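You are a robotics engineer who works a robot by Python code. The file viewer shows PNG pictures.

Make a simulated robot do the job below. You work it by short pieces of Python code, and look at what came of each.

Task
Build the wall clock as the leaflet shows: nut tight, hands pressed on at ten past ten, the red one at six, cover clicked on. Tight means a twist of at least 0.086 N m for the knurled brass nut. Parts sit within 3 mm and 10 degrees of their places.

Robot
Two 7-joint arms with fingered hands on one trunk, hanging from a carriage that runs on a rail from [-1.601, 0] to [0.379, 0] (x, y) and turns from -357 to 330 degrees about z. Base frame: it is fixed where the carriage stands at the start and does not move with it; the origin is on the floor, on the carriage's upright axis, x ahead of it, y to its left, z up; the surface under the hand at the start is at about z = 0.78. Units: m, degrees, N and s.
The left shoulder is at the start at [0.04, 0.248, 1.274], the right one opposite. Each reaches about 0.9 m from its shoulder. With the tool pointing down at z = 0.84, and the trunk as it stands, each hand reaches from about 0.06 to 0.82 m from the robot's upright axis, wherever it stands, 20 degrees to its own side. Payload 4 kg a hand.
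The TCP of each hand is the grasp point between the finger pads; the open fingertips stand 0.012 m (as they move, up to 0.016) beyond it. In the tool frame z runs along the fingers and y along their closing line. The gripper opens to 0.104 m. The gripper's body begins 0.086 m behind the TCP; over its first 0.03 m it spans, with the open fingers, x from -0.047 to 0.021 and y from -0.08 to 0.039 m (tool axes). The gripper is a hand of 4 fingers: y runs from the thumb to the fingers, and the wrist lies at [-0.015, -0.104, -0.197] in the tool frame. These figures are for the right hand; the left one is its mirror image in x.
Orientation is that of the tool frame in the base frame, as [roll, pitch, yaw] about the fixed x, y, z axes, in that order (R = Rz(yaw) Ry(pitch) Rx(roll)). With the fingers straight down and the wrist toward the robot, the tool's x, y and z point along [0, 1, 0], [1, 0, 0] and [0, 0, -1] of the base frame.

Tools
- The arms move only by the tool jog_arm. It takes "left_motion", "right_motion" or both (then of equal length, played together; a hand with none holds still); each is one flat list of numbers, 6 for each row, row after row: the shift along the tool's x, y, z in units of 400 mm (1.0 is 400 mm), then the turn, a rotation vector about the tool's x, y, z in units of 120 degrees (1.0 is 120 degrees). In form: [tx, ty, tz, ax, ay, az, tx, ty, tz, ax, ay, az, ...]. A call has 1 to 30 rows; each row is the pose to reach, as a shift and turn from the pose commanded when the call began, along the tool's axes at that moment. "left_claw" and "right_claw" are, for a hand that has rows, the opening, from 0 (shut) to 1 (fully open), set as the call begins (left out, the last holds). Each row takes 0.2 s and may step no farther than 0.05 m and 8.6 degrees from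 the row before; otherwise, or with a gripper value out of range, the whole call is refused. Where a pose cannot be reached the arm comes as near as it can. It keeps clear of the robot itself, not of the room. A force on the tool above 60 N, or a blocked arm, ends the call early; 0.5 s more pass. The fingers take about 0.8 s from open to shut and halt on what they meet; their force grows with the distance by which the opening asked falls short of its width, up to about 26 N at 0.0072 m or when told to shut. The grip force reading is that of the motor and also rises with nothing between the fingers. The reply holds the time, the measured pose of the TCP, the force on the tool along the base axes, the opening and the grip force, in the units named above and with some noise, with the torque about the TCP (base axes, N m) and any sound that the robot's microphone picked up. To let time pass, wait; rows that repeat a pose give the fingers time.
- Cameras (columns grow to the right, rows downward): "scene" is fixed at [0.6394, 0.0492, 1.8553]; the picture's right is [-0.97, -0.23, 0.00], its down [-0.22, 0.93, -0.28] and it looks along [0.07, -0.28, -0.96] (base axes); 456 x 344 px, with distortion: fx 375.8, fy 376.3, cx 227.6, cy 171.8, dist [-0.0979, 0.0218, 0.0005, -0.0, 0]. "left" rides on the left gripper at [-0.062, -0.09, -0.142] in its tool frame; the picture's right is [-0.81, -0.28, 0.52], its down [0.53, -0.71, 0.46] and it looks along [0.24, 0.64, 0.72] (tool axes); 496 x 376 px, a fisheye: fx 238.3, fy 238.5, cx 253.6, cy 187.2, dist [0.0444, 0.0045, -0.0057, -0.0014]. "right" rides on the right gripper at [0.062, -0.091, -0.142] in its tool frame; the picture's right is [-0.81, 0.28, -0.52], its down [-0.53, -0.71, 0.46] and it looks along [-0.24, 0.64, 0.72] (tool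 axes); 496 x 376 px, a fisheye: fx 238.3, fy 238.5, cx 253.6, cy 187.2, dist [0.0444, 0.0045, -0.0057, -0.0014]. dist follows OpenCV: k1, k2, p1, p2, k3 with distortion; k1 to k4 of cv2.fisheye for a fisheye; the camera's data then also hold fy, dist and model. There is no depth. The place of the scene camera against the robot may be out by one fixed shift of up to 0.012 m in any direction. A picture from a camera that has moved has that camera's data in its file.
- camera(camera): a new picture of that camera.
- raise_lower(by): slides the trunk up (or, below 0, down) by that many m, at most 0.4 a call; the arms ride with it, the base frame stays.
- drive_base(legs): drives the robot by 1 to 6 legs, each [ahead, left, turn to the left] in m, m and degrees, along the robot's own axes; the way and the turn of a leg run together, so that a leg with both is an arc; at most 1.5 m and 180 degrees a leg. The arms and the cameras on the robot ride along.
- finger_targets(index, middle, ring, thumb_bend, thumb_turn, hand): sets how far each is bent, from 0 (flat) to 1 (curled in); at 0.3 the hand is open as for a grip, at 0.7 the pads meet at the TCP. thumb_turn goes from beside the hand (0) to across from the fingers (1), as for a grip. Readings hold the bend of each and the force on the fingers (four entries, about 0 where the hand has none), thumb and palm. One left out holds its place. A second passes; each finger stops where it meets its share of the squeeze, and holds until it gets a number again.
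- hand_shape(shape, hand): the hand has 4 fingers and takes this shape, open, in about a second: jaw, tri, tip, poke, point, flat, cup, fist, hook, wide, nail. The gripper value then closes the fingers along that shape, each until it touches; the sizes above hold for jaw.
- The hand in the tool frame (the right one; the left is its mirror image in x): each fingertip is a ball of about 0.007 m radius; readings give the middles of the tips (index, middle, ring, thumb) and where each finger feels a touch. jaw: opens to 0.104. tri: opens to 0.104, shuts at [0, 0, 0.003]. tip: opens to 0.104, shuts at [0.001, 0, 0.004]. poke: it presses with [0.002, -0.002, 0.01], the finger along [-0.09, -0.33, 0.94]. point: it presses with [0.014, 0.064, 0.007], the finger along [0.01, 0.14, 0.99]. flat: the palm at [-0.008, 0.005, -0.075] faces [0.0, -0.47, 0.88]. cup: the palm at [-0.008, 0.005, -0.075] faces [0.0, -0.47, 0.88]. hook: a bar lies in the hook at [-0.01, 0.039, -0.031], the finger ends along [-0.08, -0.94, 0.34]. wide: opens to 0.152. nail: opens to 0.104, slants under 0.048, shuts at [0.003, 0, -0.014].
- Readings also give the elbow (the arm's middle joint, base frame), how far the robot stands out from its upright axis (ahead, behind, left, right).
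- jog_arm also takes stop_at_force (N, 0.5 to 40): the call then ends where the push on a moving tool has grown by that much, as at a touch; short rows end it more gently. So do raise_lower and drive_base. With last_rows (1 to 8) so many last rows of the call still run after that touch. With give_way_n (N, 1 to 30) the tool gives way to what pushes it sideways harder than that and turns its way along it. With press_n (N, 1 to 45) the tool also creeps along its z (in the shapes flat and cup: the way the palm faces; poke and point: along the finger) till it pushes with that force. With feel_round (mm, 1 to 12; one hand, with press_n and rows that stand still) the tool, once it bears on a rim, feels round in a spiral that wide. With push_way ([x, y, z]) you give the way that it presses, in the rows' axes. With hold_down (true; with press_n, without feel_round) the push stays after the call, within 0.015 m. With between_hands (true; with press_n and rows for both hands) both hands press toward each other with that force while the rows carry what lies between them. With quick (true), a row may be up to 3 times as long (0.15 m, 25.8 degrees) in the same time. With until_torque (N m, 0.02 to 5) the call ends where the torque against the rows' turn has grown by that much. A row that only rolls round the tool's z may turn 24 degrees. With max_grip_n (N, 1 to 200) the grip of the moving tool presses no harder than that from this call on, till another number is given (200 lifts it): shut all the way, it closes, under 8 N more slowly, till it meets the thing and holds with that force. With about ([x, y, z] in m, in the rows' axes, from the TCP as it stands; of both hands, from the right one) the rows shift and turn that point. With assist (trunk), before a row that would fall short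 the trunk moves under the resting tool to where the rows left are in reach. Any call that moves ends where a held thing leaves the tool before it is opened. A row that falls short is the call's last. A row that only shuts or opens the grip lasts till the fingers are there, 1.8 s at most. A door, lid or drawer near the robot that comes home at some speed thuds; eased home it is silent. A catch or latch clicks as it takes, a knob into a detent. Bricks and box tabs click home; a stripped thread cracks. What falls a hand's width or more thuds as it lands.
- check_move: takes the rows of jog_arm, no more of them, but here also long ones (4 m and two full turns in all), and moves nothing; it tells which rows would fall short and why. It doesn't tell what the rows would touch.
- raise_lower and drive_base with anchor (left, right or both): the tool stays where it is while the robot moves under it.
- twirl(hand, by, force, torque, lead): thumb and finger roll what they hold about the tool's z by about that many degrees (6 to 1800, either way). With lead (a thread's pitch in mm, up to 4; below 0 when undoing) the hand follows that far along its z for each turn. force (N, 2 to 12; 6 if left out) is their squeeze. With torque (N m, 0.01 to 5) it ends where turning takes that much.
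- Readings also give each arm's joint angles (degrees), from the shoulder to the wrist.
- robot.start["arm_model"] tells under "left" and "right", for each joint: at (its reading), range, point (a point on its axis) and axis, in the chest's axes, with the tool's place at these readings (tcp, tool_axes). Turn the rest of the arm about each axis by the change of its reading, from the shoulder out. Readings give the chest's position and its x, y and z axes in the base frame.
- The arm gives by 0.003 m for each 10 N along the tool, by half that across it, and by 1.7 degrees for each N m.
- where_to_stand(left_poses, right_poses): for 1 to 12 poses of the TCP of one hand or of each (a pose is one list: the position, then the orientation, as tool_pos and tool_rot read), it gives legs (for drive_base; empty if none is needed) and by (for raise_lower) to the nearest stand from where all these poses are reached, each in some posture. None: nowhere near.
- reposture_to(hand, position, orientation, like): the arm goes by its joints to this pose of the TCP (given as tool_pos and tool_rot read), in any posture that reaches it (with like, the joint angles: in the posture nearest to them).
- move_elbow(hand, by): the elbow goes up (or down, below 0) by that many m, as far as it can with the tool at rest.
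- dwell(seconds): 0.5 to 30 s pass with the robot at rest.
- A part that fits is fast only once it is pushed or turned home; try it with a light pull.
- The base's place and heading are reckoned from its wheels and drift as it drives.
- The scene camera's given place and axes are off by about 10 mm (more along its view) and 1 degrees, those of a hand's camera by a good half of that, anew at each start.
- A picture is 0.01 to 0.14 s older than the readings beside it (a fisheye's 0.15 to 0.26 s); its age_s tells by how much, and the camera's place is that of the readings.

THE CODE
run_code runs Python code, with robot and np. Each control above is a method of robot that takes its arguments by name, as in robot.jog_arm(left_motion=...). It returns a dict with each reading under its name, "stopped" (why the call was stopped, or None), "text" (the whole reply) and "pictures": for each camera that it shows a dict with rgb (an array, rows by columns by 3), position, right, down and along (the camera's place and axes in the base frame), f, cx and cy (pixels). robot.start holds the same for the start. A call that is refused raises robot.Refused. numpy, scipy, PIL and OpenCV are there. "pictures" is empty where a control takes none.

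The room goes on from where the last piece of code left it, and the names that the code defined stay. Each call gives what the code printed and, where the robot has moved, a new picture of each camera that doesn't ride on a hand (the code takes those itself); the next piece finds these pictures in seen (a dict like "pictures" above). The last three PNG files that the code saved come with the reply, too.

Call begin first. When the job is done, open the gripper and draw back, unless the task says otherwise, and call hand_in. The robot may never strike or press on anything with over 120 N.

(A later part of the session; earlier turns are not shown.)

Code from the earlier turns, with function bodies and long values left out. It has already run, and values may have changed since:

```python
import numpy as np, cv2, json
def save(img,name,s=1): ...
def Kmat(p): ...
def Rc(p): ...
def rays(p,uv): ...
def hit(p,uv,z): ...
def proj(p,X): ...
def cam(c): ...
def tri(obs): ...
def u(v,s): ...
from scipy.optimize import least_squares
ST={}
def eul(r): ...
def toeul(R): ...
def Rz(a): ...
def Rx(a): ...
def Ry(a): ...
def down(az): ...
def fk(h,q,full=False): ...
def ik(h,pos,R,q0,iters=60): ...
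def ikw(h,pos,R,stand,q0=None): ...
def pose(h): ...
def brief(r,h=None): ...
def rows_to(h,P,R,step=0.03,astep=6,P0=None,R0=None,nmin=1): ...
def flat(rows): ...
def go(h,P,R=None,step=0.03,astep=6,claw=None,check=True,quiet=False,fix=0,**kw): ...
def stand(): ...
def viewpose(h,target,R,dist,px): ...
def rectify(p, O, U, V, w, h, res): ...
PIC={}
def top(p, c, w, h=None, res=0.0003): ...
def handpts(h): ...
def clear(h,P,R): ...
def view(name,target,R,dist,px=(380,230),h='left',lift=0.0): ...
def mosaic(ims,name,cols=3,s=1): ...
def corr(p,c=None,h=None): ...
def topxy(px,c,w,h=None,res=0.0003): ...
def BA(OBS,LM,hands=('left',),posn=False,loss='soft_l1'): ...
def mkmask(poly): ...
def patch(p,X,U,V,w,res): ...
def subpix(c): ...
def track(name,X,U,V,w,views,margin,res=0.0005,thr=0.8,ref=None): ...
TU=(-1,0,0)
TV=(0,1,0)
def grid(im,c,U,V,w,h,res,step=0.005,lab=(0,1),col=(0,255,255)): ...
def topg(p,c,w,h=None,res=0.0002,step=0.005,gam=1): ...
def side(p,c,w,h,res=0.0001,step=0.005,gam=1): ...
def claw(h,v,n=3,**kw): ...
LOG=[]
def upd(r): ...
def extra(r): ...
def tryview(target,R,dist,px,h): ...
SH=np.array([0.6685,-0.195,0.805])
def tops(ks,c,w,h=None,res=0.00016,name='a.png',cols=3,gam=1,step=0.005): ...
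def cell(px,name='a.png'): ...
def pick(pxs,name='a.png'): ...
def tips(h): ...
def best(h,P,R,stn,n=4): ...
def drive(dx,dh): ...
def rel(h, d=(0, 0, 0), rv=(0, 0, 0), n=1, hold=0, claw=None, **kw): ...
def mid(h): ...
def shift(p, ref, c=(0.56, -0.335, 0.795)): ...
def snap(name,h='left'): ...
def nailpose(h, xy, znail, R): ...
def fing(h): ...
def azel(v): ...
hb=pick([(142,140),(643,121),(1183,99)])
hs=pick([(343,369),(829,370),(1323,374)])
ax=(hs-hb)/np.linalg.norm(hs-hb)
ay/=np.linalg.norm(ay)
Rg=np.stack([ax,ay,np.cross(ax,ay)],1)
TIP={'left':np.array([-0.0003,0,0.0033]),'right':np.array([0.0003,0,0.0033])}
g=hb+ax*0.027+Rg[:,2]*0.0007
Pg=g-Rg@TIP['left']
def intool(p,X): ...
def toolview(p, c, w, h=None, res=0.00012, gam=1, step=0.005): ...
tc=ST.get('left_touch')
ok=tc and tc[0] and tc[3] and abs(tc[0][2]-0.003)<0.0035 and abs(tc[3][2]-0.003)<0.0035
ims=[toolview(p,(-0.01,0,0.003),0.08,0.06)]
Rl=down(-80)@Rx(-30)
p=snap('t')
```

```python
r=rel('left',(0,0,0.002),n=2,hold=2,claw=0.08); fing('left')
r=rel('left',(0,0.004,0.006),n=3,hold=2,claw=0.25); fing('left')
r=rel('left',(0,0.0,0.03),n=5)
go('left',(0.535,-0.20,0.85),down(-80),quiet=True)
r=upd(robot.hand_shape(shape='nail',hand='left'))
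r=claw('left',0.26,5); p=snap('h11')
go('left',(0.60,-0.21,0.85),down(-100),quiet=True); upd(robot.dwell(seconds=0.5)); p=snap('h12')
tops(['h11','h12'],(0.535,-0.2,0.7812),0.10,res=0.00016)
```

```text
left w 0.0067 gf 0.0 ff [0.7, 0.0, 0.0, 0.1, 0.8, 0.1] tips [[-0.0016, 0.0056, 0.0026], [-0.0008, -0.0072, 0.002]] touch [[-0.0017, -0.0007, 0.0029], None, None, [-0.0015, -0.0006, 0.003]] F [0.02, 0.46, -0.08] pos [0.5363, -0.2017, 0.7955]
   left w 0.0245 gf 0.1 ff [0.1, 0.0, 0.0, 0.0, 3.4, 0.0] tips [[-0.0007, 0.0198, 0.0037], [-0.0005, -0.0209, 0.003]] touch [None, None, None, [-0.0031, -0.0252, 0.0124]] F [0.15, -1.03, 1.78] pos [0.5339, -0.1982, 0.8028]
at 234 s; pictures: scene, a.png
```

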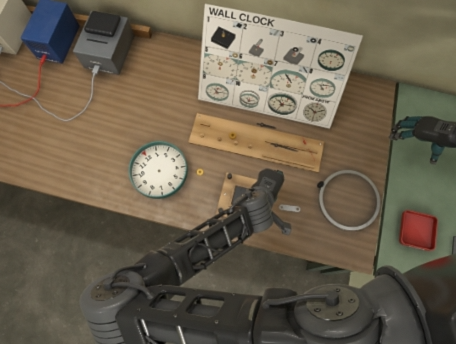

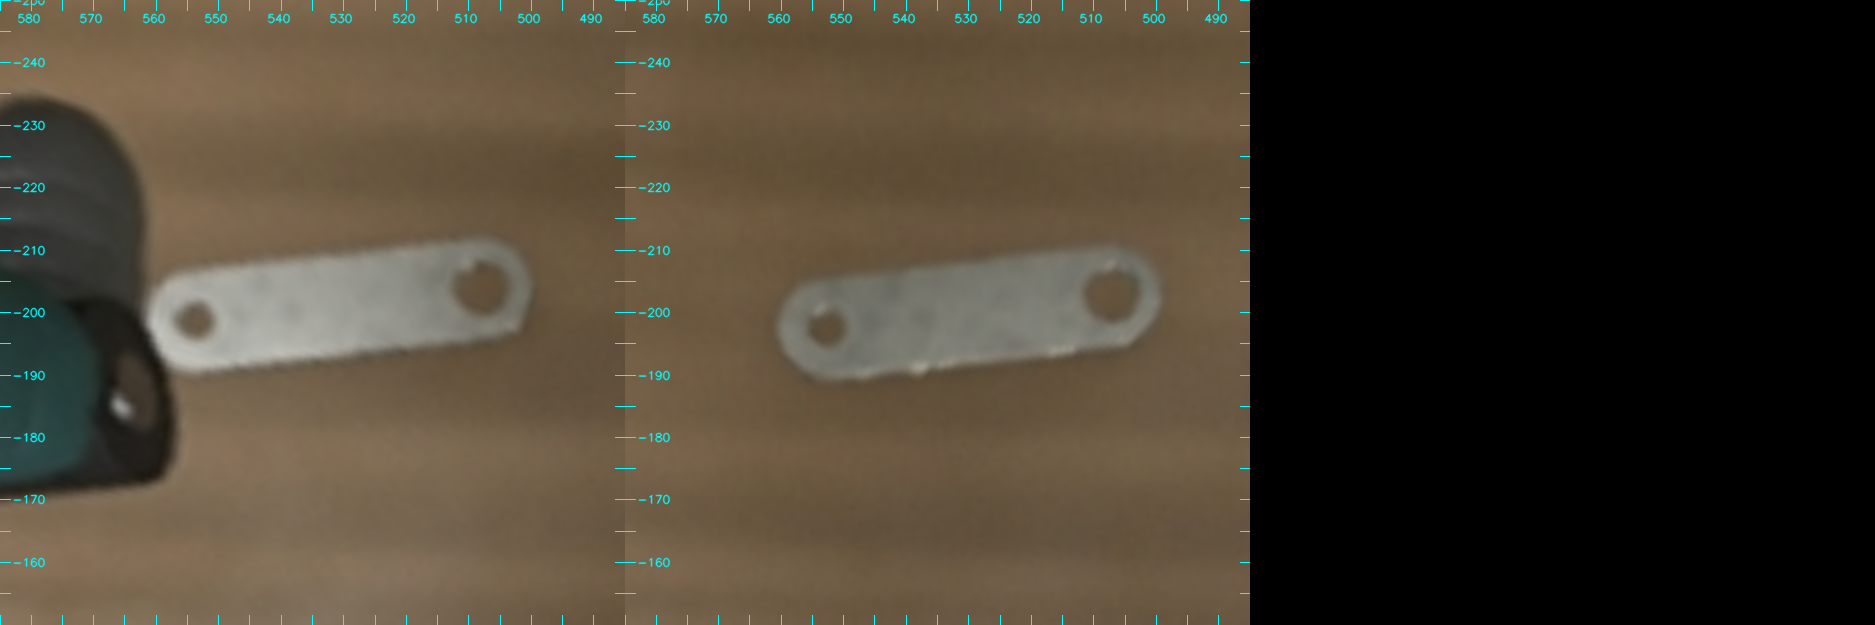

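```python
hb=np.array([0.5073,-0.2035,0.7812]); hs=np.array([0.5532,-0.1982,0.7812]); g=(hb+hs)/2; Rg=down(-83.4)
def hover(h,P,R,name='t',**kw):
    go(h,P,R,quiet=True,**kw); upd(robot.dwell(seconds=0.5)); return snap(name,h)
def nailpick(h,grip=5,press=3,lift=0.024,n=8):
    r=upd(robot.jog_arm(**{h+'_motion':[0.]*6*5},press_n=press)); fing(h)
    r=upd(robot.jog_arm(**{h+'_motion':[0.]*6*n,h+'_claw':0.0},press_n=press,max_grip_n=grip)); fing(h)
    p=snap('shut',h)
    if lift:
        r=rel(h,(0,0,lift),n=int(round(lift/0.008)),hold=2); fing(h)
    return snap('lifted',h)
go('left',nailpose('left',g,0.81,Rg),Rg,quiet=True)
p=hover('left',nailpose('left',g,0.787,Rg),Rg); print(intool(p,hb),intool(p,hs))
a=toolview(p,(-0.005,0,intool(p,hb)[2]),0.08,0.06)
d=nailpose('left',g,0.7815,Rg)-p['tool'][0]; print(d)
rel('left',d,n=3)
p=nailpick('left')
mosaic([a,toolview(PIC['shut'],(-0.005,0,-0.0087),0.08,0.06),toolview(p,(-0.005,0,-0.0087),0.08,0.06)],'a.png',2)
```

```text
[-0.0275  0.0006  0.0005] [0.0187 0.0005 0.0004]
[-0.002  -0.0008 -0.0077]
   left w 0.0279 gf 0.1 ff [1.9, 0.1, 0.0, 0.0, 0.6, 0.0] tips [[-0.0017, 0.0211, -0.0136], [-0.0014, -0.0223, -0.0149]] touch [[-0.0058, 0.017, -0.0067], None, None, [-0.0025, -0.0219, -0.0071]] F [0.63, -0.37, 2.12] pos [0.5324, -0.2029, 0.7731]
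   left w 0.0106 gf 5.5 ff [8.2, 0.0, 0.1, 0.0, 6.2, 0.0] tips [[-0.0035, 0.0089, -0.0132], [-0.0019, -0.0185, -0.0152]] touch [[-0.0011, 0.0052, -0.0067], None, None, [0.0024, -0.012, -0.0071]] F [0.38, -0.39, 3.53] pos [0.5314, -0.2019, 0.7741]
   left w 0.0109 gf 4.9 ff [4.9, 0.1, 0.1, 0.0, 4.8, 0.1] tips [[-0.0035, 0.0089, -0.0132], [-0.0019, -0.0185, -0.0152]] touch [[0.0011, 0.0024, -0.0074], None, None, [0.0006, -0.0126, -0.0075]] F [0.34, 0.11, -0.21] pos [0.5347, -0.2021, 0.7964]
at 242 s; pictures: scene, a.png
```

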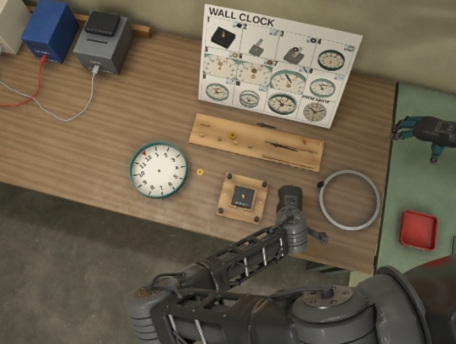

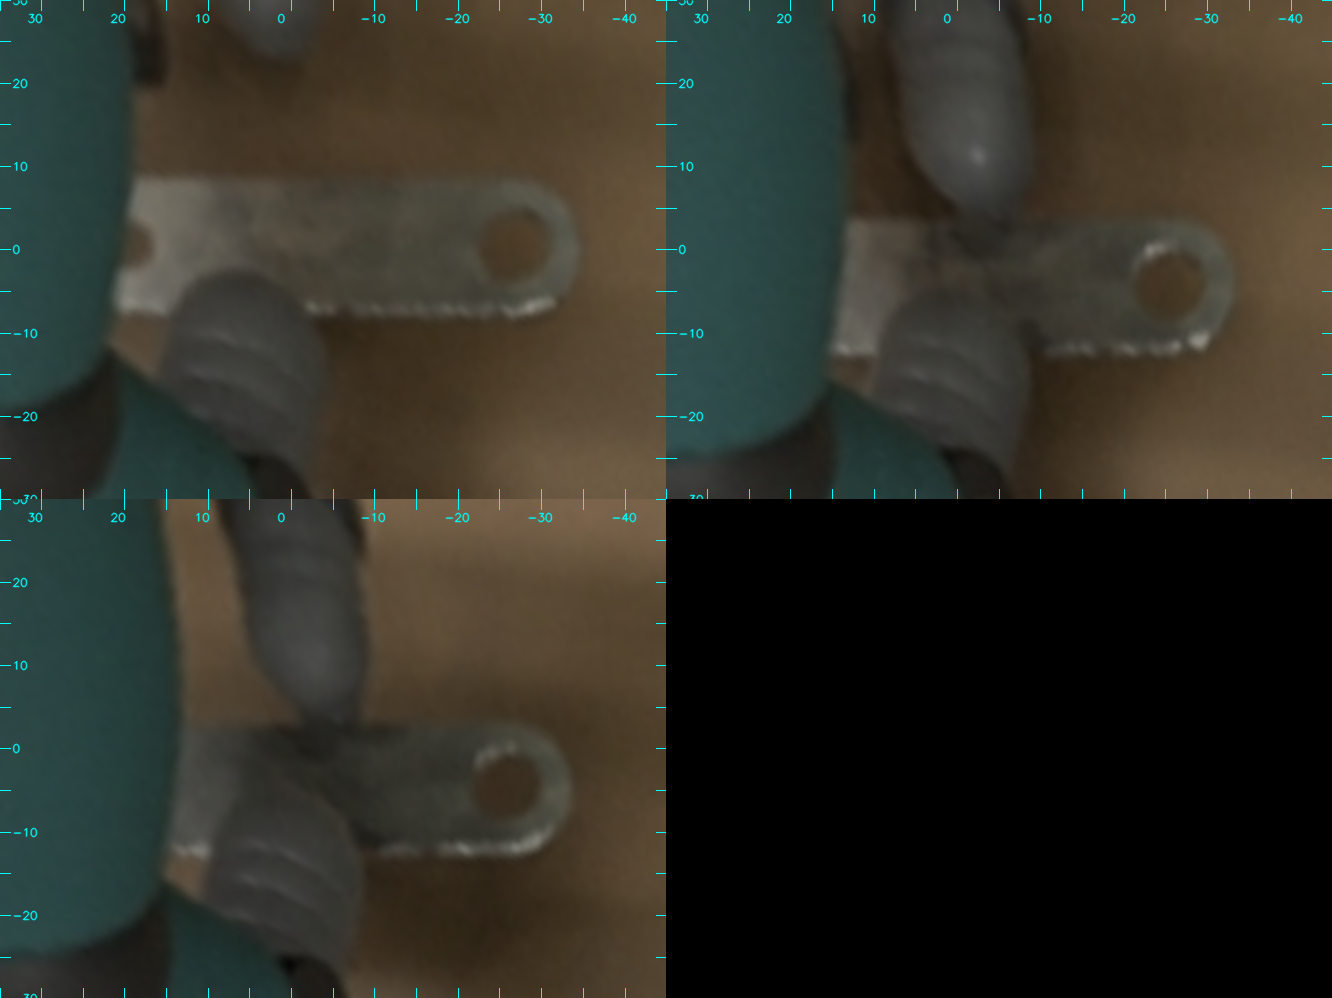

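```python
hole=np.array([-0.0255,-0.004,-0.008])
Rp=down(-180)
rel('left',(0,0,0.06),n=6)
def over(h,pt,X,R): return np.array(X,float)-R@np.array(pt,float)
go('left',over('left',hole,(SH[0],SH[1],0.865),Rp),Rp,step=0.02,astep=5,quiet=True); fing('left')
SH=np.array([0.6685,-0.1957,0.805])
p=hover('left',over('left',hole,(SH[0],SH[1],0.841),Rp),Rp,'h13',step=0.01); fing('left')
print(intool(p,SH))
save(p['rgb'],'a.png',2)
def crop(p,X,half=35,s=9,gam=0.7):
    u0,v0=proj(p,X)[0]; M=np.array([[s,0,(half-u0)*s],[0,s,(half-v0)*s]])
    im=cv2.warpAffine(p['rgb'],M,(2*half*s,2*half*s),flags=cv2.INTER_CUBIC)
    return (255*(im/255.)**gam).astype(np.uint8)
mosaic([toolview(p,(-0.02,0,-0.008),0.06,0.06,res=0.0001,gam=0.7),toolview(p,intool(p,SH),0.072,0.072,res=0.00012,gam=0.7)],'b.png',2)
```

```text
>> [t=246.2] stopped in row 13 (left hand): the held thing left the tool; the commanded pose is now the measured one
t 246.2 stopped: stopped in row 13 (left hand): the held thing left the tool; the commanded pose is now the measured one
  left pos [0.6058, -0.2152, 0.8543] rot [180.0, -0.4, -47.1] F [-0.3, 0.1, 0.0] T [0.0, 0.01, 0.01] w 0.0 gf 0.1 q [82.0, 56.4, -138.3, 110.0, 84.5, -5.9, -30.0]
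   left w 0.0 gf 0.1 ff [0.1, 0.0, 0.0, 0.1, 0.0, 0.0] tips [[-0.0038, 0.0043, -0.0132], [-0.002, -0.0104, -0.0149]] touch None F [-0.3, 0.1, 0.0] pos [0.6058, -0.2152, 0.8543]
   left w 0.0 gf 5.0 ff [0.0, 0.1, 0.0, 0.0, 0.0, 0.0] tips [[-0.0051, 0.0037, -0.0144], [-0.0031, -0.0073, -0.0147]] touch None F [0.17, 0.09, -0.03] pos [0.664, -0.2216, 0.8343]
[-0.0254 -0.0045  0.0291]
at 249 s; pictures: scene, a.png, b.png
```

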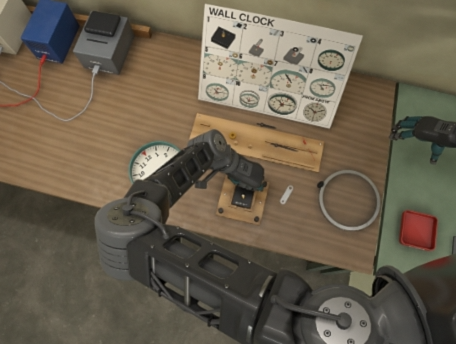

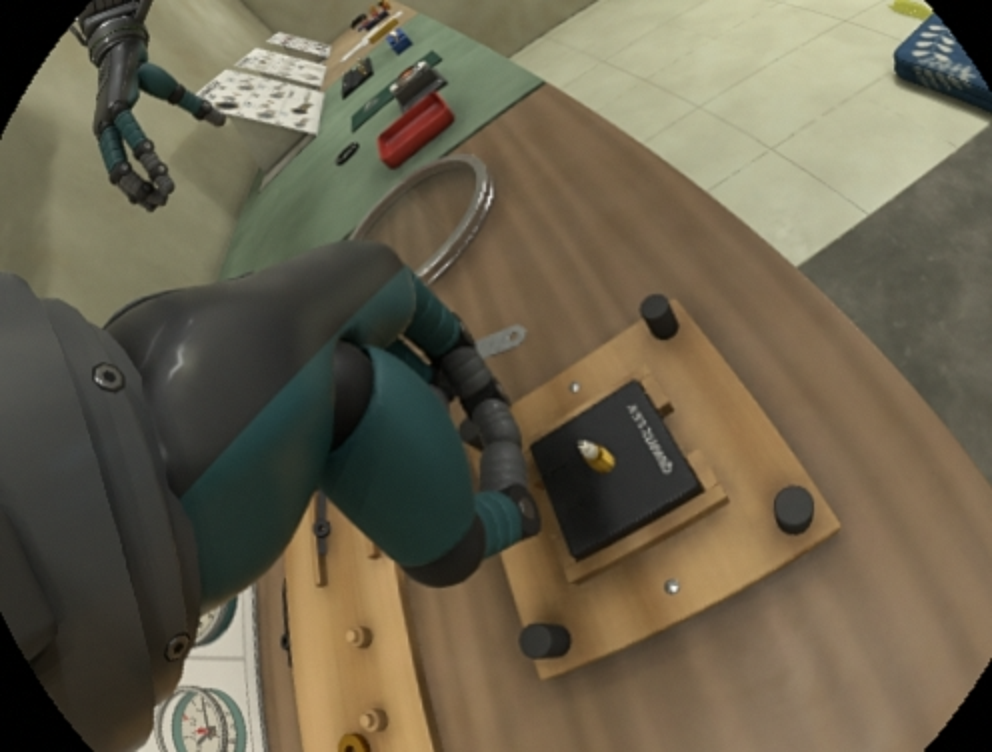

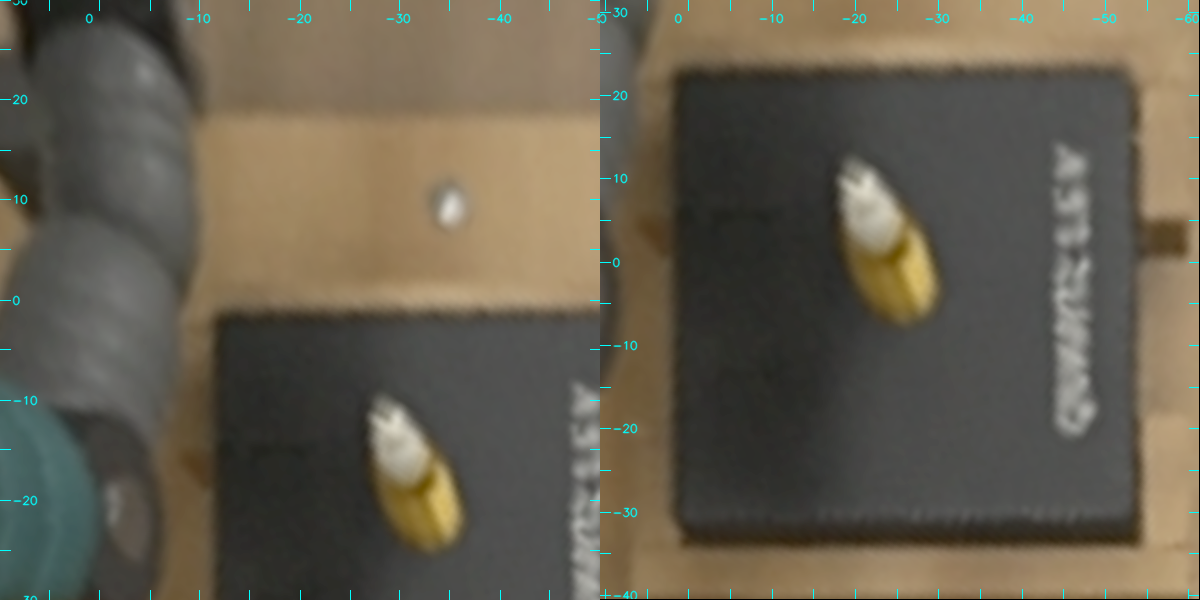

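```python
_go=go
def go(h,P,R=None,ok=False,**kw):
    r=_go(h,P,R,**kw)
    if r['stopped'] and not ok: raise RuntimeError('stopped: '+r['stopped'])
    return r
print([ (l['t'],l['left_joint angles'],l['left_elbow']) for l in LOG[-6:]])
rel('left',(0,0,0.04),n=3,claw=0.26)
r=upd(robot.move_elbow(hand='left',by=-0.1)); print(ST['left_joint angles'],ST['left_elbow'])
view('h14',(0.555,-0.215,0.781),down(-150),0.23,(360,230))
view('h15',(0.555,-0.215,0.781),down(-90),0.23,(360,230))
print(ST['left_joint angles'],ST['left_elbow'])
tops(['h14','h15'],(0.565,-0.215,0.7812),0.12,res=0.00018,cols=2)
```

```text
[(240.3, [18.0, 50.4, -84.4, 109.6, -16.4, -46.4, 78.0], [0.7459, 0.1255, 1.1516]), (241.5, [18.7, 52.6, -83.8, 114.0, -14.3, -48.6, 76.2], [0.7513, 0.1261, 1.1618]), (243.2, [22.0, 57.3, -83.7, 124.9, -8.8, -54.5, 73.0], [0.7697, 0.1271, 1.1879]), (246.2, [82.0, 56.4, -138.3, 110.0, 84.5, -5.9, -30.0], [0.8231, 0.0301, 1.324]), (248.6, [65.0, 52.6, -112.0, 86.2, 123.5, -49.4, -109.0], [0.8075, 0.0172, 1.2723]), (249.2, [65.0, 52.6, -112.0, 86.2, 123.5, -49.3, -109.0], [0.8075, 0.0172, 1.2723])]
[29.9, 55.0, -59.1, 92.9, 96.5, -70.9, -96.8] [0.7813, 0.0911, 1.2024]
h14 [ 0.5789 -0.2824  0.8548] (0.053, 0.118) 0.0 45
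h15 [ 0.6253 -0.228   0.8548] (0.053, 0.16) 0.0 26
[-8.4, 53.2, -36.5, 117.7, 18.3, -41.4, 26.3] [0.7249, 0.2006, 1.1625]
at 257 s; pictures: scene, a.png
```

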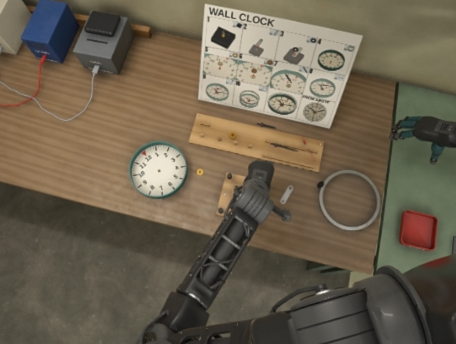

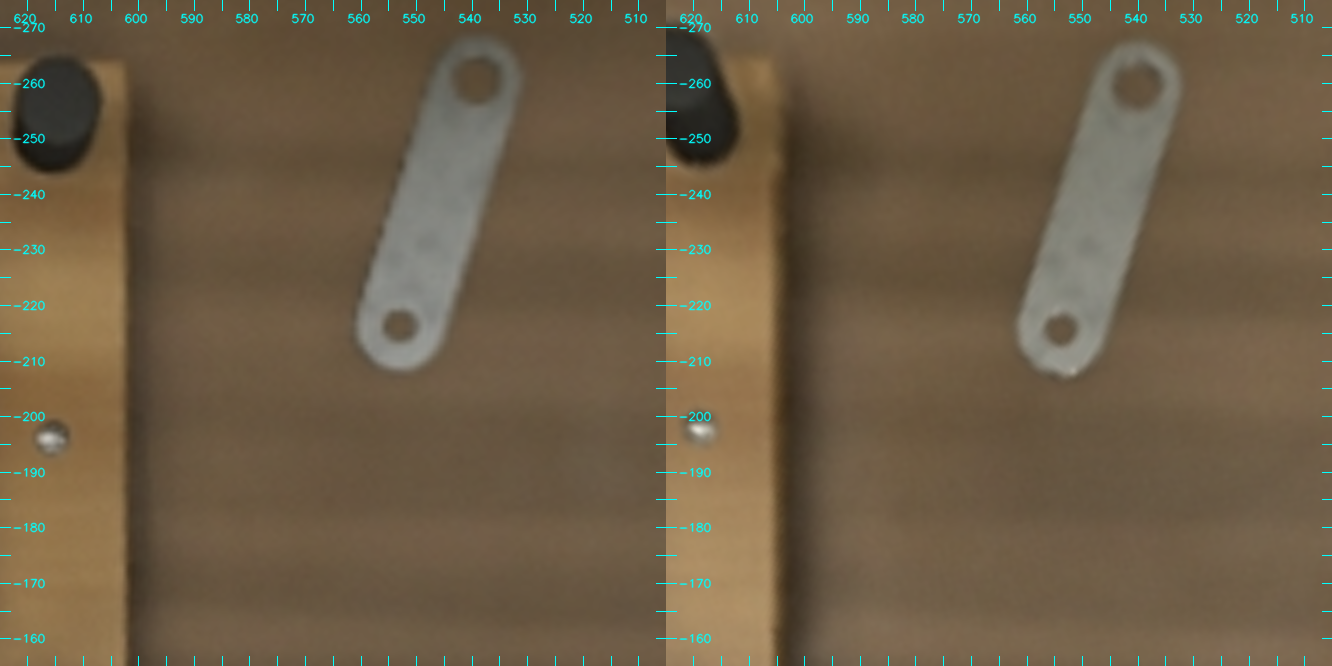

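```python
hb=np.array([0.5395,-0.2601,0.7812]); hs=np.array([0.5533,-0.216,0.7812]); g=(hb+hs)/2; Rg=down(-17.4)
go('left',nailpose('left',g,0.85,Rg),Rg,quiet=True,claw=0.24); print(ST['left_joint angles'])
p=hover('left',nailpose('left',g,0.787,Rg),Rg); print(intool(p,hb),intool(p,hs))
d=nailpose('left',g,0.7815,Rg)-p['tool'][0]; print(d)
rel('left',d,n=3)
p=nailpick('left',lift=0)
rel('left',(0,0,0.008),n=2,hold=2); fing('left')
ims=[toolview(snap('t'),(-0.005,0,-0.008),0.07,0.04,gam=0.7)]
for i in range(5):
    r=upd(robot.dwell(seconds=4)); fing('left'); ims.append(toolview(snap('t'),(-0.005,0,-0.008),0.07,0.04,gam=0.7))
    if r['stopped']: break
mosaic(ims,'a.png',2)
```

```text
[-15.7, 11.4, -36.7, 111.7, -37.0, -87.6, 83.4]
[-0.0258 -0.0002 -0.0037] [ 0.0204 -0.0006 -0.0033]
[-0.0005 -0.0003 -0.0037]
   left w 0.0265 gf 0.0 ff [2.9, 0.0, 0.1, 0.0, 0.1, 0.0] tips [[-0.0023, 0.0201, -0.0131], [-0.002, -0.0217, -0.015]] touch [[-0.0064, 0.0147, -0.0067], None, None, None] F [0.43, 0.53, 2.4] pos [0.5464, -0.237, 0.7729]
   left w 0.0044 gf 4.1 ff [3.9, 0.1, 0.1, 0.1, 2.0, 0.0] tips [[-0.0034, 0.0059, -0.0158], [-0.0029, -0.0115, -0.0158]] touch [[-0.0073, 0.0077, -0.0085], None, None, [-0.0038, -0.0068, -0.0079]] F [0.24, 0.09, 2.91] pos [0.5461, -0.2366, 0.7726]
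   >> [t=266.5] stopped in row 3 (left hand): the held thing left the tool; the commanded pose is now the measured one
   left w 0.0 gf 4.8 ff [0.1, 0.1, 0.1, 0.0, 0.0, 0.1] tips [[-0.0041, 0.0028, -0.0154], [-0.0022, -0.0085, -0.0163]] touch None F [0.8, -0.6, 0.0] pos [0.5454, -0.236, 0.7765]
   left w 0.0 gf 5.5 ff [0.1, 0.0, 0.0, 0.1, 0.1, 0.1] tips [[-0.0054, 0.0036, -0.014], [-0.0024, -0.008, -0.0152]] touch None F [-0.01, -0.06, -0.14] pos [0.5453, -0.2361, 0.7766]
   left w 0.0 gf 4.9 ff [0.0, 0.0, 0.1, 0.1, 0.0, 0.0] tips [[-0.0054, 0.0036, -0.014], [-0.0024, -0.008, -0.0152]] touch None F [0.07, 0.05, -0.07] pos [0.5453, -0.2361, 0.7766]
   left w 0.0 gf 5.2 ff [0.0, 0.1, 0.0, 0.0, 0.1, 0.1] tips [[-0.0054, 0.0036, -0.014], [-0.0024, -0.008, -0.0152]] touch None F [-0.04, -0.02, -0.08] pos [0.5453, -0.2361, 0.7766]
   left w 0.0 gf 5.2 ff [0.0, 0.0, 0.1, 0.0, 0.0, 0.0] tips [[-0.0054, 0.0036, -0.014], [-0.0024, -0.008, -0.0152]] touch None F [0.05, 0.0, -0.01] pos [0.5453, -0.2361, 0.7766]
   left w 0.0 gf 5.8 ff [0.0, 0.0, 0.0, 0.0, 0.0, 0.0] tips [[-0.0054, 0.0036, -0.014], [-0.0024, -0.008, -0.0152]] touch None F [-0.1, -0.17, 0.05] pos [0.5453, -0.2361, 0.7766]
at 287 s; pictures: scene, a.png
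```

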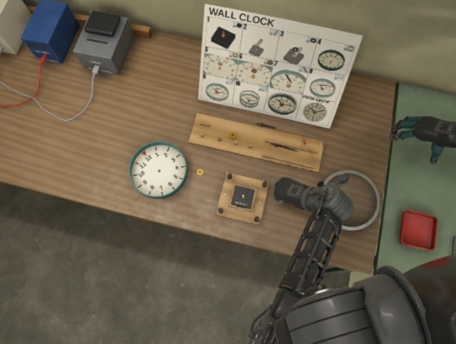

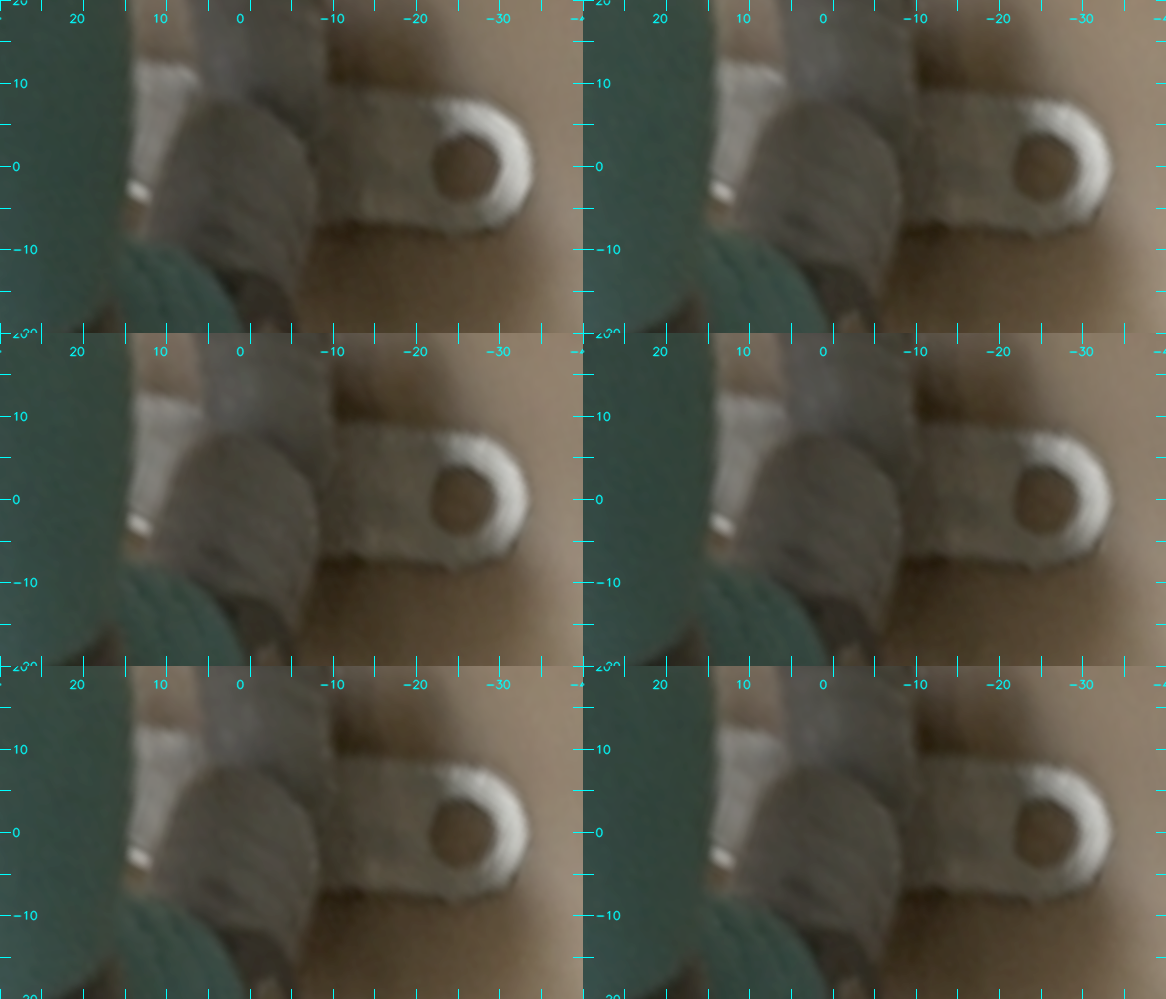

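```python
rel('left',(0,0,0.04),n=4,claw=0.13)
def touchrel(h):
    ft=np.array(ST[h+'_fingertips']); tc=ST.get(h+'_touch') if (h+'_touch') in ST['text'] else [None]*4
    return [None if tc[i] is None else ((np.array(tc[i])-ft[i])*1000).round(1).tolist() for i in (0,3)]
# Ry(+a) about tool y: tool +x goes toward tool -z (up); so negative a lowers the +x side
for a in [5,0,-5,-10,-15]:
    R=down(-60)@Ry(a)
    go('left',nailpose('left',(0.53,-0.15),0.786,R),R,quiet=True)
    rel('left',(0,0,-0.004),n=2)
    r=upd(robot.jog_arm(left_motion=[0.]*36,press_n=4))
    T=[];Ff=[]
    for k in range(3):
        r=upd(robot.dwell(seconds=0.5)); T.append([np.array(t) if t else np.full(3,np.nan) for t in [r['left_touch'][0],r['left_touch'][3]]] if 'left_touch' in r else np.full((2,3),np.nan)); Ff.append(r['left_finger forces'])
    print(a,'touch',(np.nanmean(T,0)*1000).round(1).tolist(),'tips',(np.array(r['left_fingertips'])[[0,3]]*1000).round(1).tolist(),np.mean(Ff,0).round(1),r['left_mean force'],r['left_tool_pos'])
    rel('left',(0,0,0.008),n=2)
```

```text
code47:15: RuntimeWarning: Mean of empty slice
  print(a,'touch',(np.nanmean(T,0)*1000).round(1).tolist(),'tips',(np.array(r['left_fingertips'])[[0,3]]*1000).round(1).tolist(),np.mean(Ff,0).round(1),r['left_mean force'],r['left_tool_pos'])
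5 touch [[-7.0, 11.6, -6.8], [nan, nan, nan]] tips [[-3.1, 13.8, -14.3], [-2.8, -14.9, -15.9]] [6.2 0.1 0.  0.1 0.1 0. ] [-0.61, 0.88, 6.68] [0.533, -0.1498, 0.7727]
0 touch [[-6.1, 12.9, -6.9], [nan, nan, nan]] tips [[-2.9, 13.8, -13.9], [-3.4, -15.4, -14.1]] [5.2 0.  0.  0.  0.1 0. ] [-0.13, 0.99, 5.44] [0.533, -0.1495, 0.7735]
-5 touch [[-3.7, 15.0, -6.9], [1.8, -8.6, -6.9]] tips [[-3.1, 14.6, -15.0], [-2.2, -14.5, -15.0]] [3.8 0.1 0.1 0.  2.1 0.1] [-0.15, 0.54, 6.1] [0.53, -0.1495, 0.7734]
-10 touch [[-1.6, 14.1, -7.1], [1.1, -11.3, -8.0]] tips [[-2.9, 14.1, -14.2], [-2.2, -14.5, -15.4]] [1.5 0.  0.  0.  3.9 0. ] [0.57, 1.69, 5.63] [0.5301, -0.1501, 0.773]
-15 touch [[1.9, 16.8, -7.2], [1.8, -14.1, -8.0]] tips [[-3.0, 14.4, -13.4], [-2.0, -14.3, -14.6]] [0.9 0.  0.  0.  5.5 0. ] [1.2, 1.04, 6.29] [0.5293, -0.1515, 0.7732]
at 316 s; pictures: scene
```

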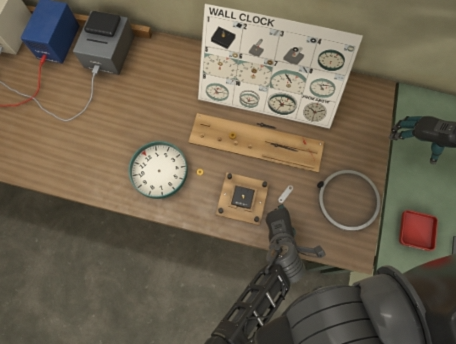

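```python
go('left',(0.55,-0.2,0.83),down(-40),quiet=True,claw=0.24)
view('h16',(0.546,-0.238,0.781),down(-20),0.21,(345,230))
tops(['h16'],(0.546,-0.238,0.7812),0.08,res=0.00012,cols=1)
def blobs(p,c,w,res=0.0001): return cv2.cvtColor(top(p,c,w,res=res),cv2.COLOR_RGB2LAB).astype(np.float32)
def circfit(p,c,r0,ring=0.002,chan=None,U=TU,V=TV,it=3,amin=None):
    # centre and radius of a round edge of about radius r0 in the plane through c
    c=np.array(c,float); U=np.array(U,float);V=np.array(V,float); r=r0
    im=cv2.cvtColor(p['rgb'],cv2.COLOR_RGB2LAB).astype(np.float32)
    ang=np.radians(np.arange(0,360,6.)) if amin is None else np.radians(np.arange(amin[0],amin[1],4.))
    for k in range(it):
        rr=r+np.linspace(-ring,ring,41)
        X=c+rr[None,:,None]*(np.cos(ang)[:,None,None]*U+np.sin(ang)[:,None,None]*V)
        uv=proj(p,X.reshape(-1,3)).reshape(len(ang),41,2).astype(np.float32)
        S=cv2.remap(im,uv[...,0],uv[...,1],cv2.INTER_CUBIC)
        G=np.gradient(cv2.GaussianBlur(S,(7,1),1.5),axis=1)
        G=np.linalg.norm(G,axis=2) if chan is None else G[...,abs(chan)-1]*np.sign(chan)
        j=G[:,2:-2].argmax(1)+2; wgt=np.maximum(G[np.arange(len(ang)),j],0); wgt=np.minimum(wgt/np.median(wgt),1)
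        pts=rr[j][:,None]*np.c_[np.cos(ang),np.sin(ang)]
        s=least_squares(lambda x:wgt*(np.linalg.norm(pts-x[:2],axis=1)-x[2])*1000,[0,0,r],loss='cauchy',f_scale=0.2,x_scale=0.001)
        c=c+s.x[0]*U+s.x[1]*V; r=s.x[2]; ring*=0.75
    return c,r,float(np.median(abs(s.fun)))
```

```text
h16 [ 0.5787 -0.1875  0.8338] (0.032, 0.218) 0.0 27
at 319 s; pictures: scene, a.png
```

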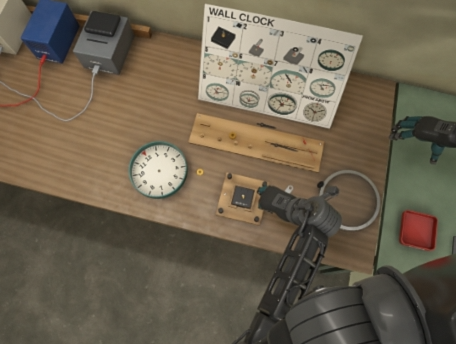

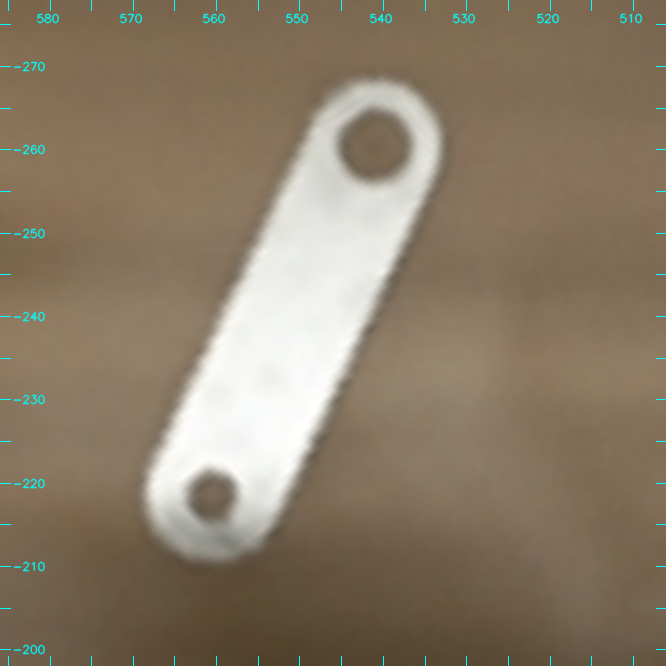

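```python
p=PIC['h16']
hb,rb,e=circfit(p,(0.5408,-0.2604,0.7812),0.0045); print(hb,rb,e)
hs,rs,e=circfit(p,(0.5602,-0.2185,0.7812),0.003); print(hs,rs,e)
g=(hb+hs)/2; azh=azel(hs-hb)[0]-90; Rg=down(azh)@Ry(-7); print(azh)
go('left',nailpose('left',g,0.81,Rg),Rg,quiet=True)
p=hover('left',nailpose('left',g,0.787,Rg),Rg)
d=nailpose('left',g,0.7815,Rg)-p['tool'][0]; print(d)
rel('left',d,n=3)
p=nailpick('left',grip=4,lift=0)
def flatview(p,X,w,h=None,res=0.00012,gam=0.7):
    return topg(p,X,w,h,res=res,gam=gam)
ims=[flatview(p,g,0.07)]
r=rel('left',(0,0,0.008),n=2,hold=2); fing('left')
for i in range(5):
    if r['stopped'] or ST['left_grip_width']<0.007: break
    r=upd(robot.dwell(seconds=3)); fing('left'); ims.append(toolview(snap('t'),(-0.005,0,-0.008),0.07,0.04,gam=0.7))
mosaic(ims,'a.png',2)
```

```text
[ 0.541  -0.2605  0.7812] 0.004364142827280851 0.1256245537491844
[ 0.5606 -0.2185  0.7812] 0.002967778405092562 0.09522128218907044
-25.01369342034141
[-0.0016  0.0007 -0.0056]
   left w 0.0263 gf 0.0 ff [1.3, 0.0, 0.0, 0.0, 1.7, 0.0] tips [[-0.0013, 0.0202, -0.0142], [-0.0027, -0.0207, -0.0161]] touch [[-0.0012, 0.0202, -0.0074], None, None, [0.0024, -0.0216, -0.0082]] F [-0.33, 0.68, 2.51] pos [0.5519, -0.2386, 0.7723]
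   left w 0.0109 gf 4.5 ff [6.4, 0.1, 0.0, 0.1, 7.7, 0.0] tips [[-0.0036, 0.0124, -0.0124], [-0.0024, -0.0148, -0.0151]] touch [[0.0011, 0.0072, -0.0079], None, None, [0.001, -0.0091, -0.007]] F [-0.25, 0.12, 3.23] pos [0.5497, -0.238, 0.7724]
   left w 0.0106 gf 3.8 ff [4.0, 0.0, 0.0, 0.0, 4.0, 0.0] tips [[-0.0036, 0.0124, -0.0124], [-0.0024, -0.0148, -0.0151]] touch [[0.0005, 0.0059, -0.008], None, None, [0.0015, -0.0088, -0.0072]] F [0.2, -0.09, 0.44] pos [0.5504, -0.2365, 0.7785]
   left w 0.0106 gf 4.1 ff [4.0, 0.1, 0.1, 0.1, 3.9, 0.1] tips [[-0.0036, 0.0124, -0.0124], [-0.0024, -0.0148, -0.0151]] touch [[0.0012, 0.0054, -0.0082], None, None, [0.0018, -0.0107, -0.0061]] F [-0.08, 0.02, -0.13] pos [0.5502, -0.2366, 0.7784]
   left w 0.0106 gf 3.8 ff [4.0, 0.0, 0.0, 0.1, 4.0, 0.0] tips [[-0.0036, 0.0124, -0.0124], [-0.0024, -0.0148, -0.0151]] touch [[0.0012, 0.006, -0.0079], None, None, [0.0013, -0.0104, -0.0058]] F [-0.02, -0.15, -0.07] pos [0.5502, -0.2366, 0.7783]
   left w 0.0106 gf 4.4 ff [4.0, 0.0, 0.1, 0.0, 4.0, 0.0] tips [[-0.0036, 0.0124, -0.0124], [-0.0024, -0.0148, -0.0151]] touch [[0.0015, 0.0061, -0.0087], None, None, [0.0001, -0.0102, -0.0067]] F [-0.17, 0.11, 0.03] pos [0.5502, -0.2366, 0.7783]
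   left w 0.0106 gf 4.2 ff [4.0, 0.1, 0.0, 0.1, 4.0, 0.0] tips [[-0.0036, 0.0124, -0.0124], [-0.0024, -0.0148, -0.0151]] touch [[0.0014, 0.0057, -0.0084], None, None, [0.0009, -0.0102, -0.0067]] F [-0.21, -0.07, -0.04] pos [0.5502, -0.2366, 0.7783]
   left w 0.0106 gf 4.0 ff [4.0, 0.0, 0.0, 0.0, 4.1, 0.1] tips [[-0.0036, 0.0124, -0.0124], [-0.0024, -0.0148, -0.0151]] touch [[0.0011, 0.0062, -0.0083], None, None, [0.0004, -0.0104, -0.0069]] F [0.02, -0.13, -0.04] pos [0.5502, -0.2366, 0.7783]
at 341 s; pictures: scene, a.png
```

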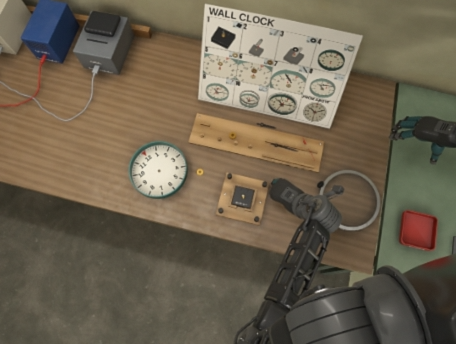

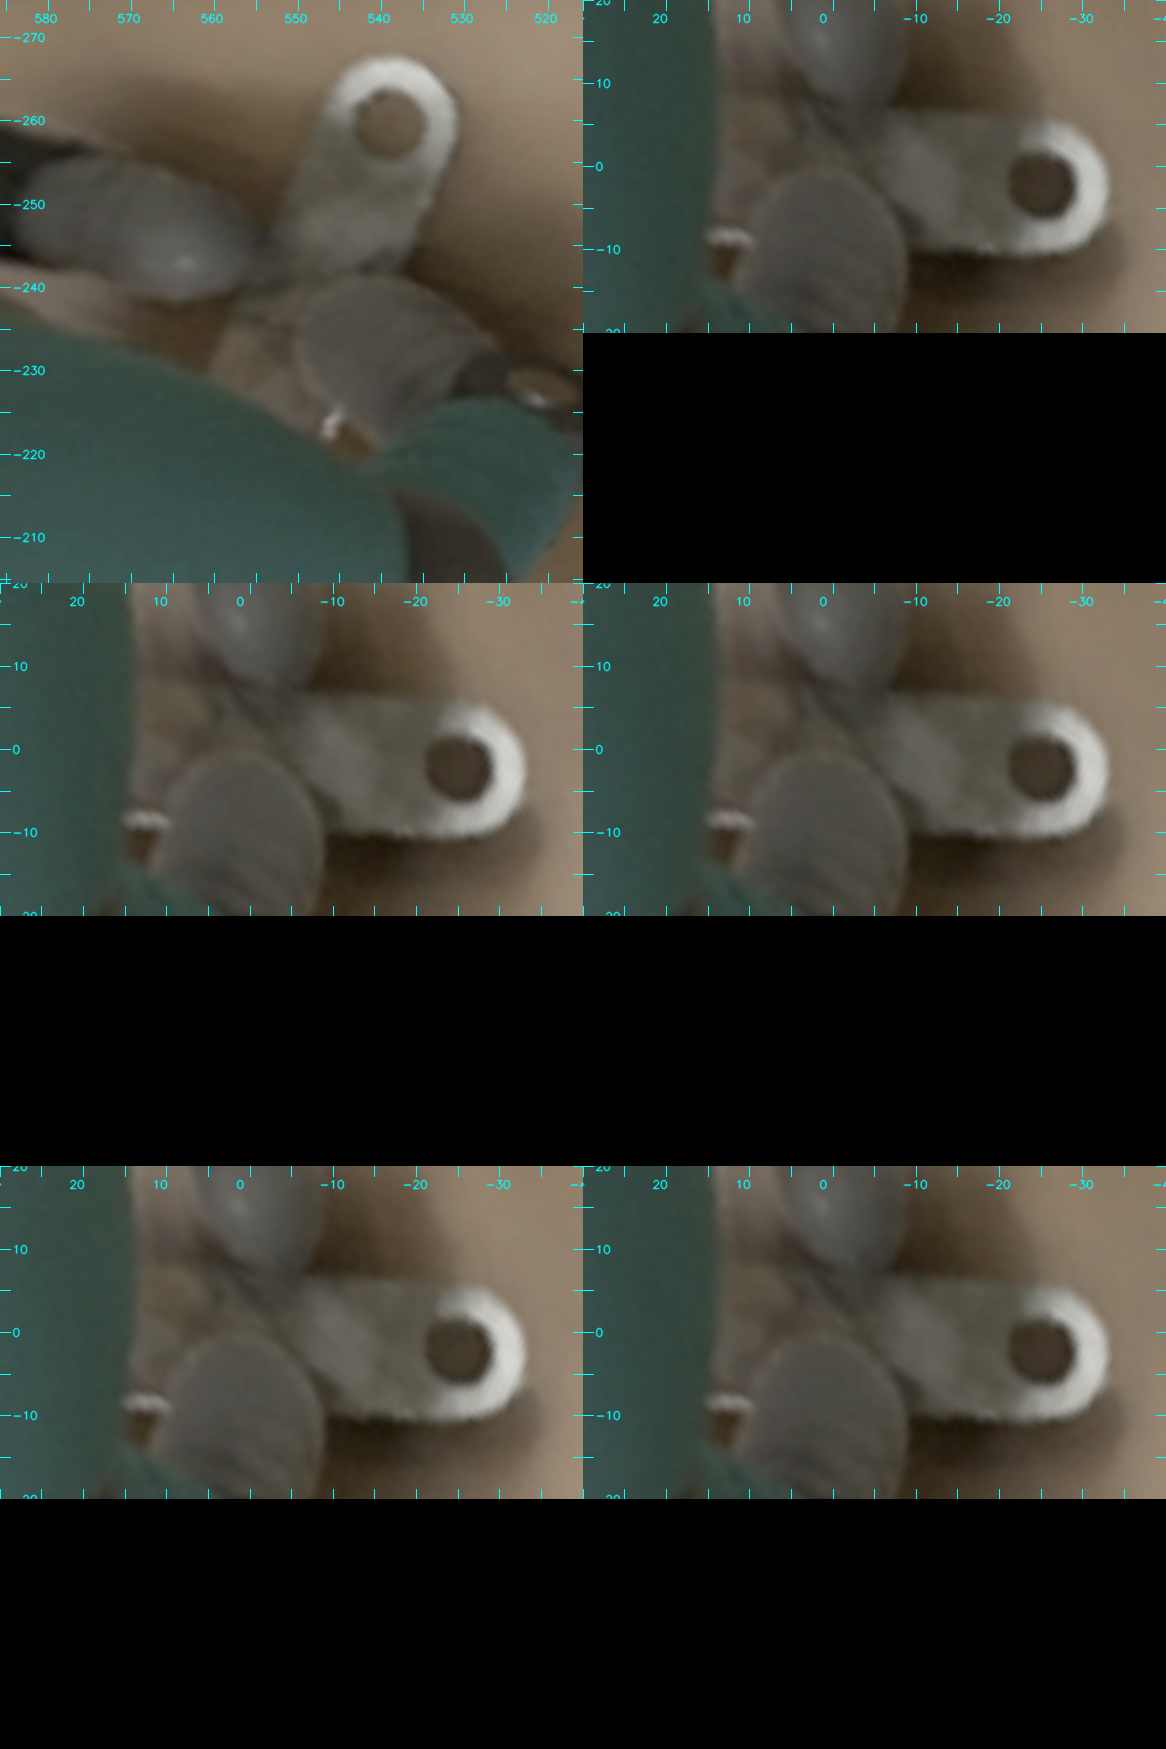

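```python
def held(h,wmin=0.003):
    if ST[h+'_grip_width']<wmin: raise RuntimeError('lost it')
def RH(az,a=-7): return down(az)@Ry(a)
go('left',(0.535,-0.19,0.79),RH(azh),step=0.006,quiet=True); held('left',0.008)
for az in [-55,-85,-110,-135,-160,-180]:
    go('left',(0.535,-0.19,0.79),RH(az),step=0.006,astep=2,quiet=True); held('left',0.008); print(az,ST['left_joint angles'],ST['left_elbow'])
    if az in(-85,-135) and ST['left_joint angles'][2]<-65:
        r=upd(robot.move_elbow(hand='left',by=-0.03)); print('  ',ST['left_joint angles'],ST['left_elbow']); held('left',0.008)
fing('left')
p=snap('h17'); zt=p['tool'][0][2]+0.008
X0=p['tool'][0]+down(-180)@np.array([-0.025,-0.002,-0.008])
hb,rb,e=circfit(p,X0,0.0044); print(hb,rb,e,(hb-p['tool'][0])@down(-180))
save(topg(p,hb,0.06,res=0.0001,gam=0.7),'a.png')
```

```text
-55 [-18.3, 37.6, -44.6, 113.6, -24.1, -53.7, 77.9] [0.6329, 0.2188, 1.1127]
-85 [-5.1, 51.0, -55.7, 112.9, -4.1, -35.8, 55.7] [0.7147, 0.1918, 1.1464]
-110 [17.0, 57.1, -76.6, 109.1, 21.5, -22.5, 27.2] [0.7628, 0.142, 1.1825]
-135 [59.8, 51.1, -122.9, 102.9, 71.2, -8.0, -17.0] [0.8004, 0.0266, 1.2449]
   [45.3, 55.0, -104.3, 103.0, 75.1, -16.7, -28.9] [0.79, 0.0674, 1.2201]
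-160 [47.7, 49.9, -102.4, 96.9, 98.8, -33.2, -68.3] [0.786, 0.038, 1.2131]
-180 [50.3, 44.8, -102.8, 92.1, 102.7, -46.9, -85.0] [0.7752, 0.0083, 1.2031]
   left w 0.0106 gf 4.4 ff [3.7, 0.0, 0.0, 0.0, 3.7, 0.1] tips [[-0.0036, 0.0124, -0.0124], [-0.0024, -0.0148, -0.0151]] touch [[0.0017, 0.0064, -0.0075], None, None, [0.0008, -0.0097, -0.0075]] F [-0.5, 0.0, -0.2] pos [0.5373, -0.188, 0.7887]
[ 0.5379 -0.1648  0.7979] 0.004306451507796601 0.13673880997924487 [-0.0238 -0.0012 -0.008 ]
at 363 s; pictures: scene, a.png
```

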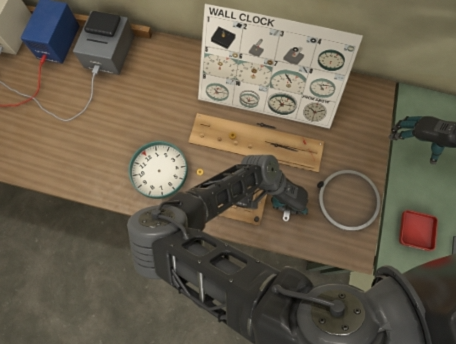

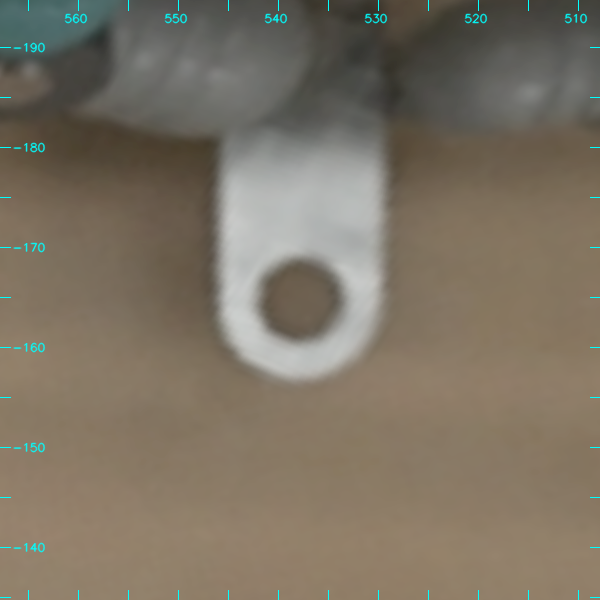

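```python
Rp=RH(-180); off=np.array([0.0012,0.0238,0.008])
go('left',(0.537,-0.19,0.83),Rp,step=0.006,quiet=True); held('left',0.008)
p=hover('left',np.array([SH[0],SH[1],0.838])-off,Rp,'h18',step=0.007); fing('left')
hb,rb,e=circfit(p,p['tool'][0]+off,0.0044); print(hb,rb,e,p['tool'][0])
def mark(im,p,c,w,res,pts,col=(255,0,255)):
    # draw world points as they appear in a top view of the plane through c
    for X in pts:
        Y=hit(p,proj(p,X),c[2]); x=(-(Y[0]-c[0])+w/2)/res-.5; y=((Y[1]-c[1])+w/2)/res-.5
        cv2.circle(im,(int(round(x)),int(round(y))),2,col,-1)
    return im
def shaftview(p,c,w=0.04,res=0.00007,zs=(0.805,0.819,0.825,0.829,0.832),gam=0.7):
    im=topg(p,c,w,res=res,gam=gam); return mark(im,p,c,w,res,[(SH[0],SH[1],z) for z in zs])
mosaic([shaftview(p,hb),topg(p,SH,0.072,res=0.000126,gam=0.7)],'a.png',2)
```

```text
left w 0.0106 gf 4.6 ff [3.7, 0.0, 0.0, 0.1, 3.7, 0.1] tips [[-0.0036, 0.0124, -0.0124], [-0.0024, -0.0148, -0.0151]] touch [[0.0006, 0.0057, -0.008], None, None, [0.0003, -0.01, -0.007]] F [0.17, -0.25, -0.16] pos [0.6657, -0.2185, 0.8302]
[ 0.6687 -0.1951  0.8379] 0.00422649523464411 0.15289017680906952 [ 0.6671 -0.2191  0.8299]
at 370 s; pictures: scene, a.png
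```

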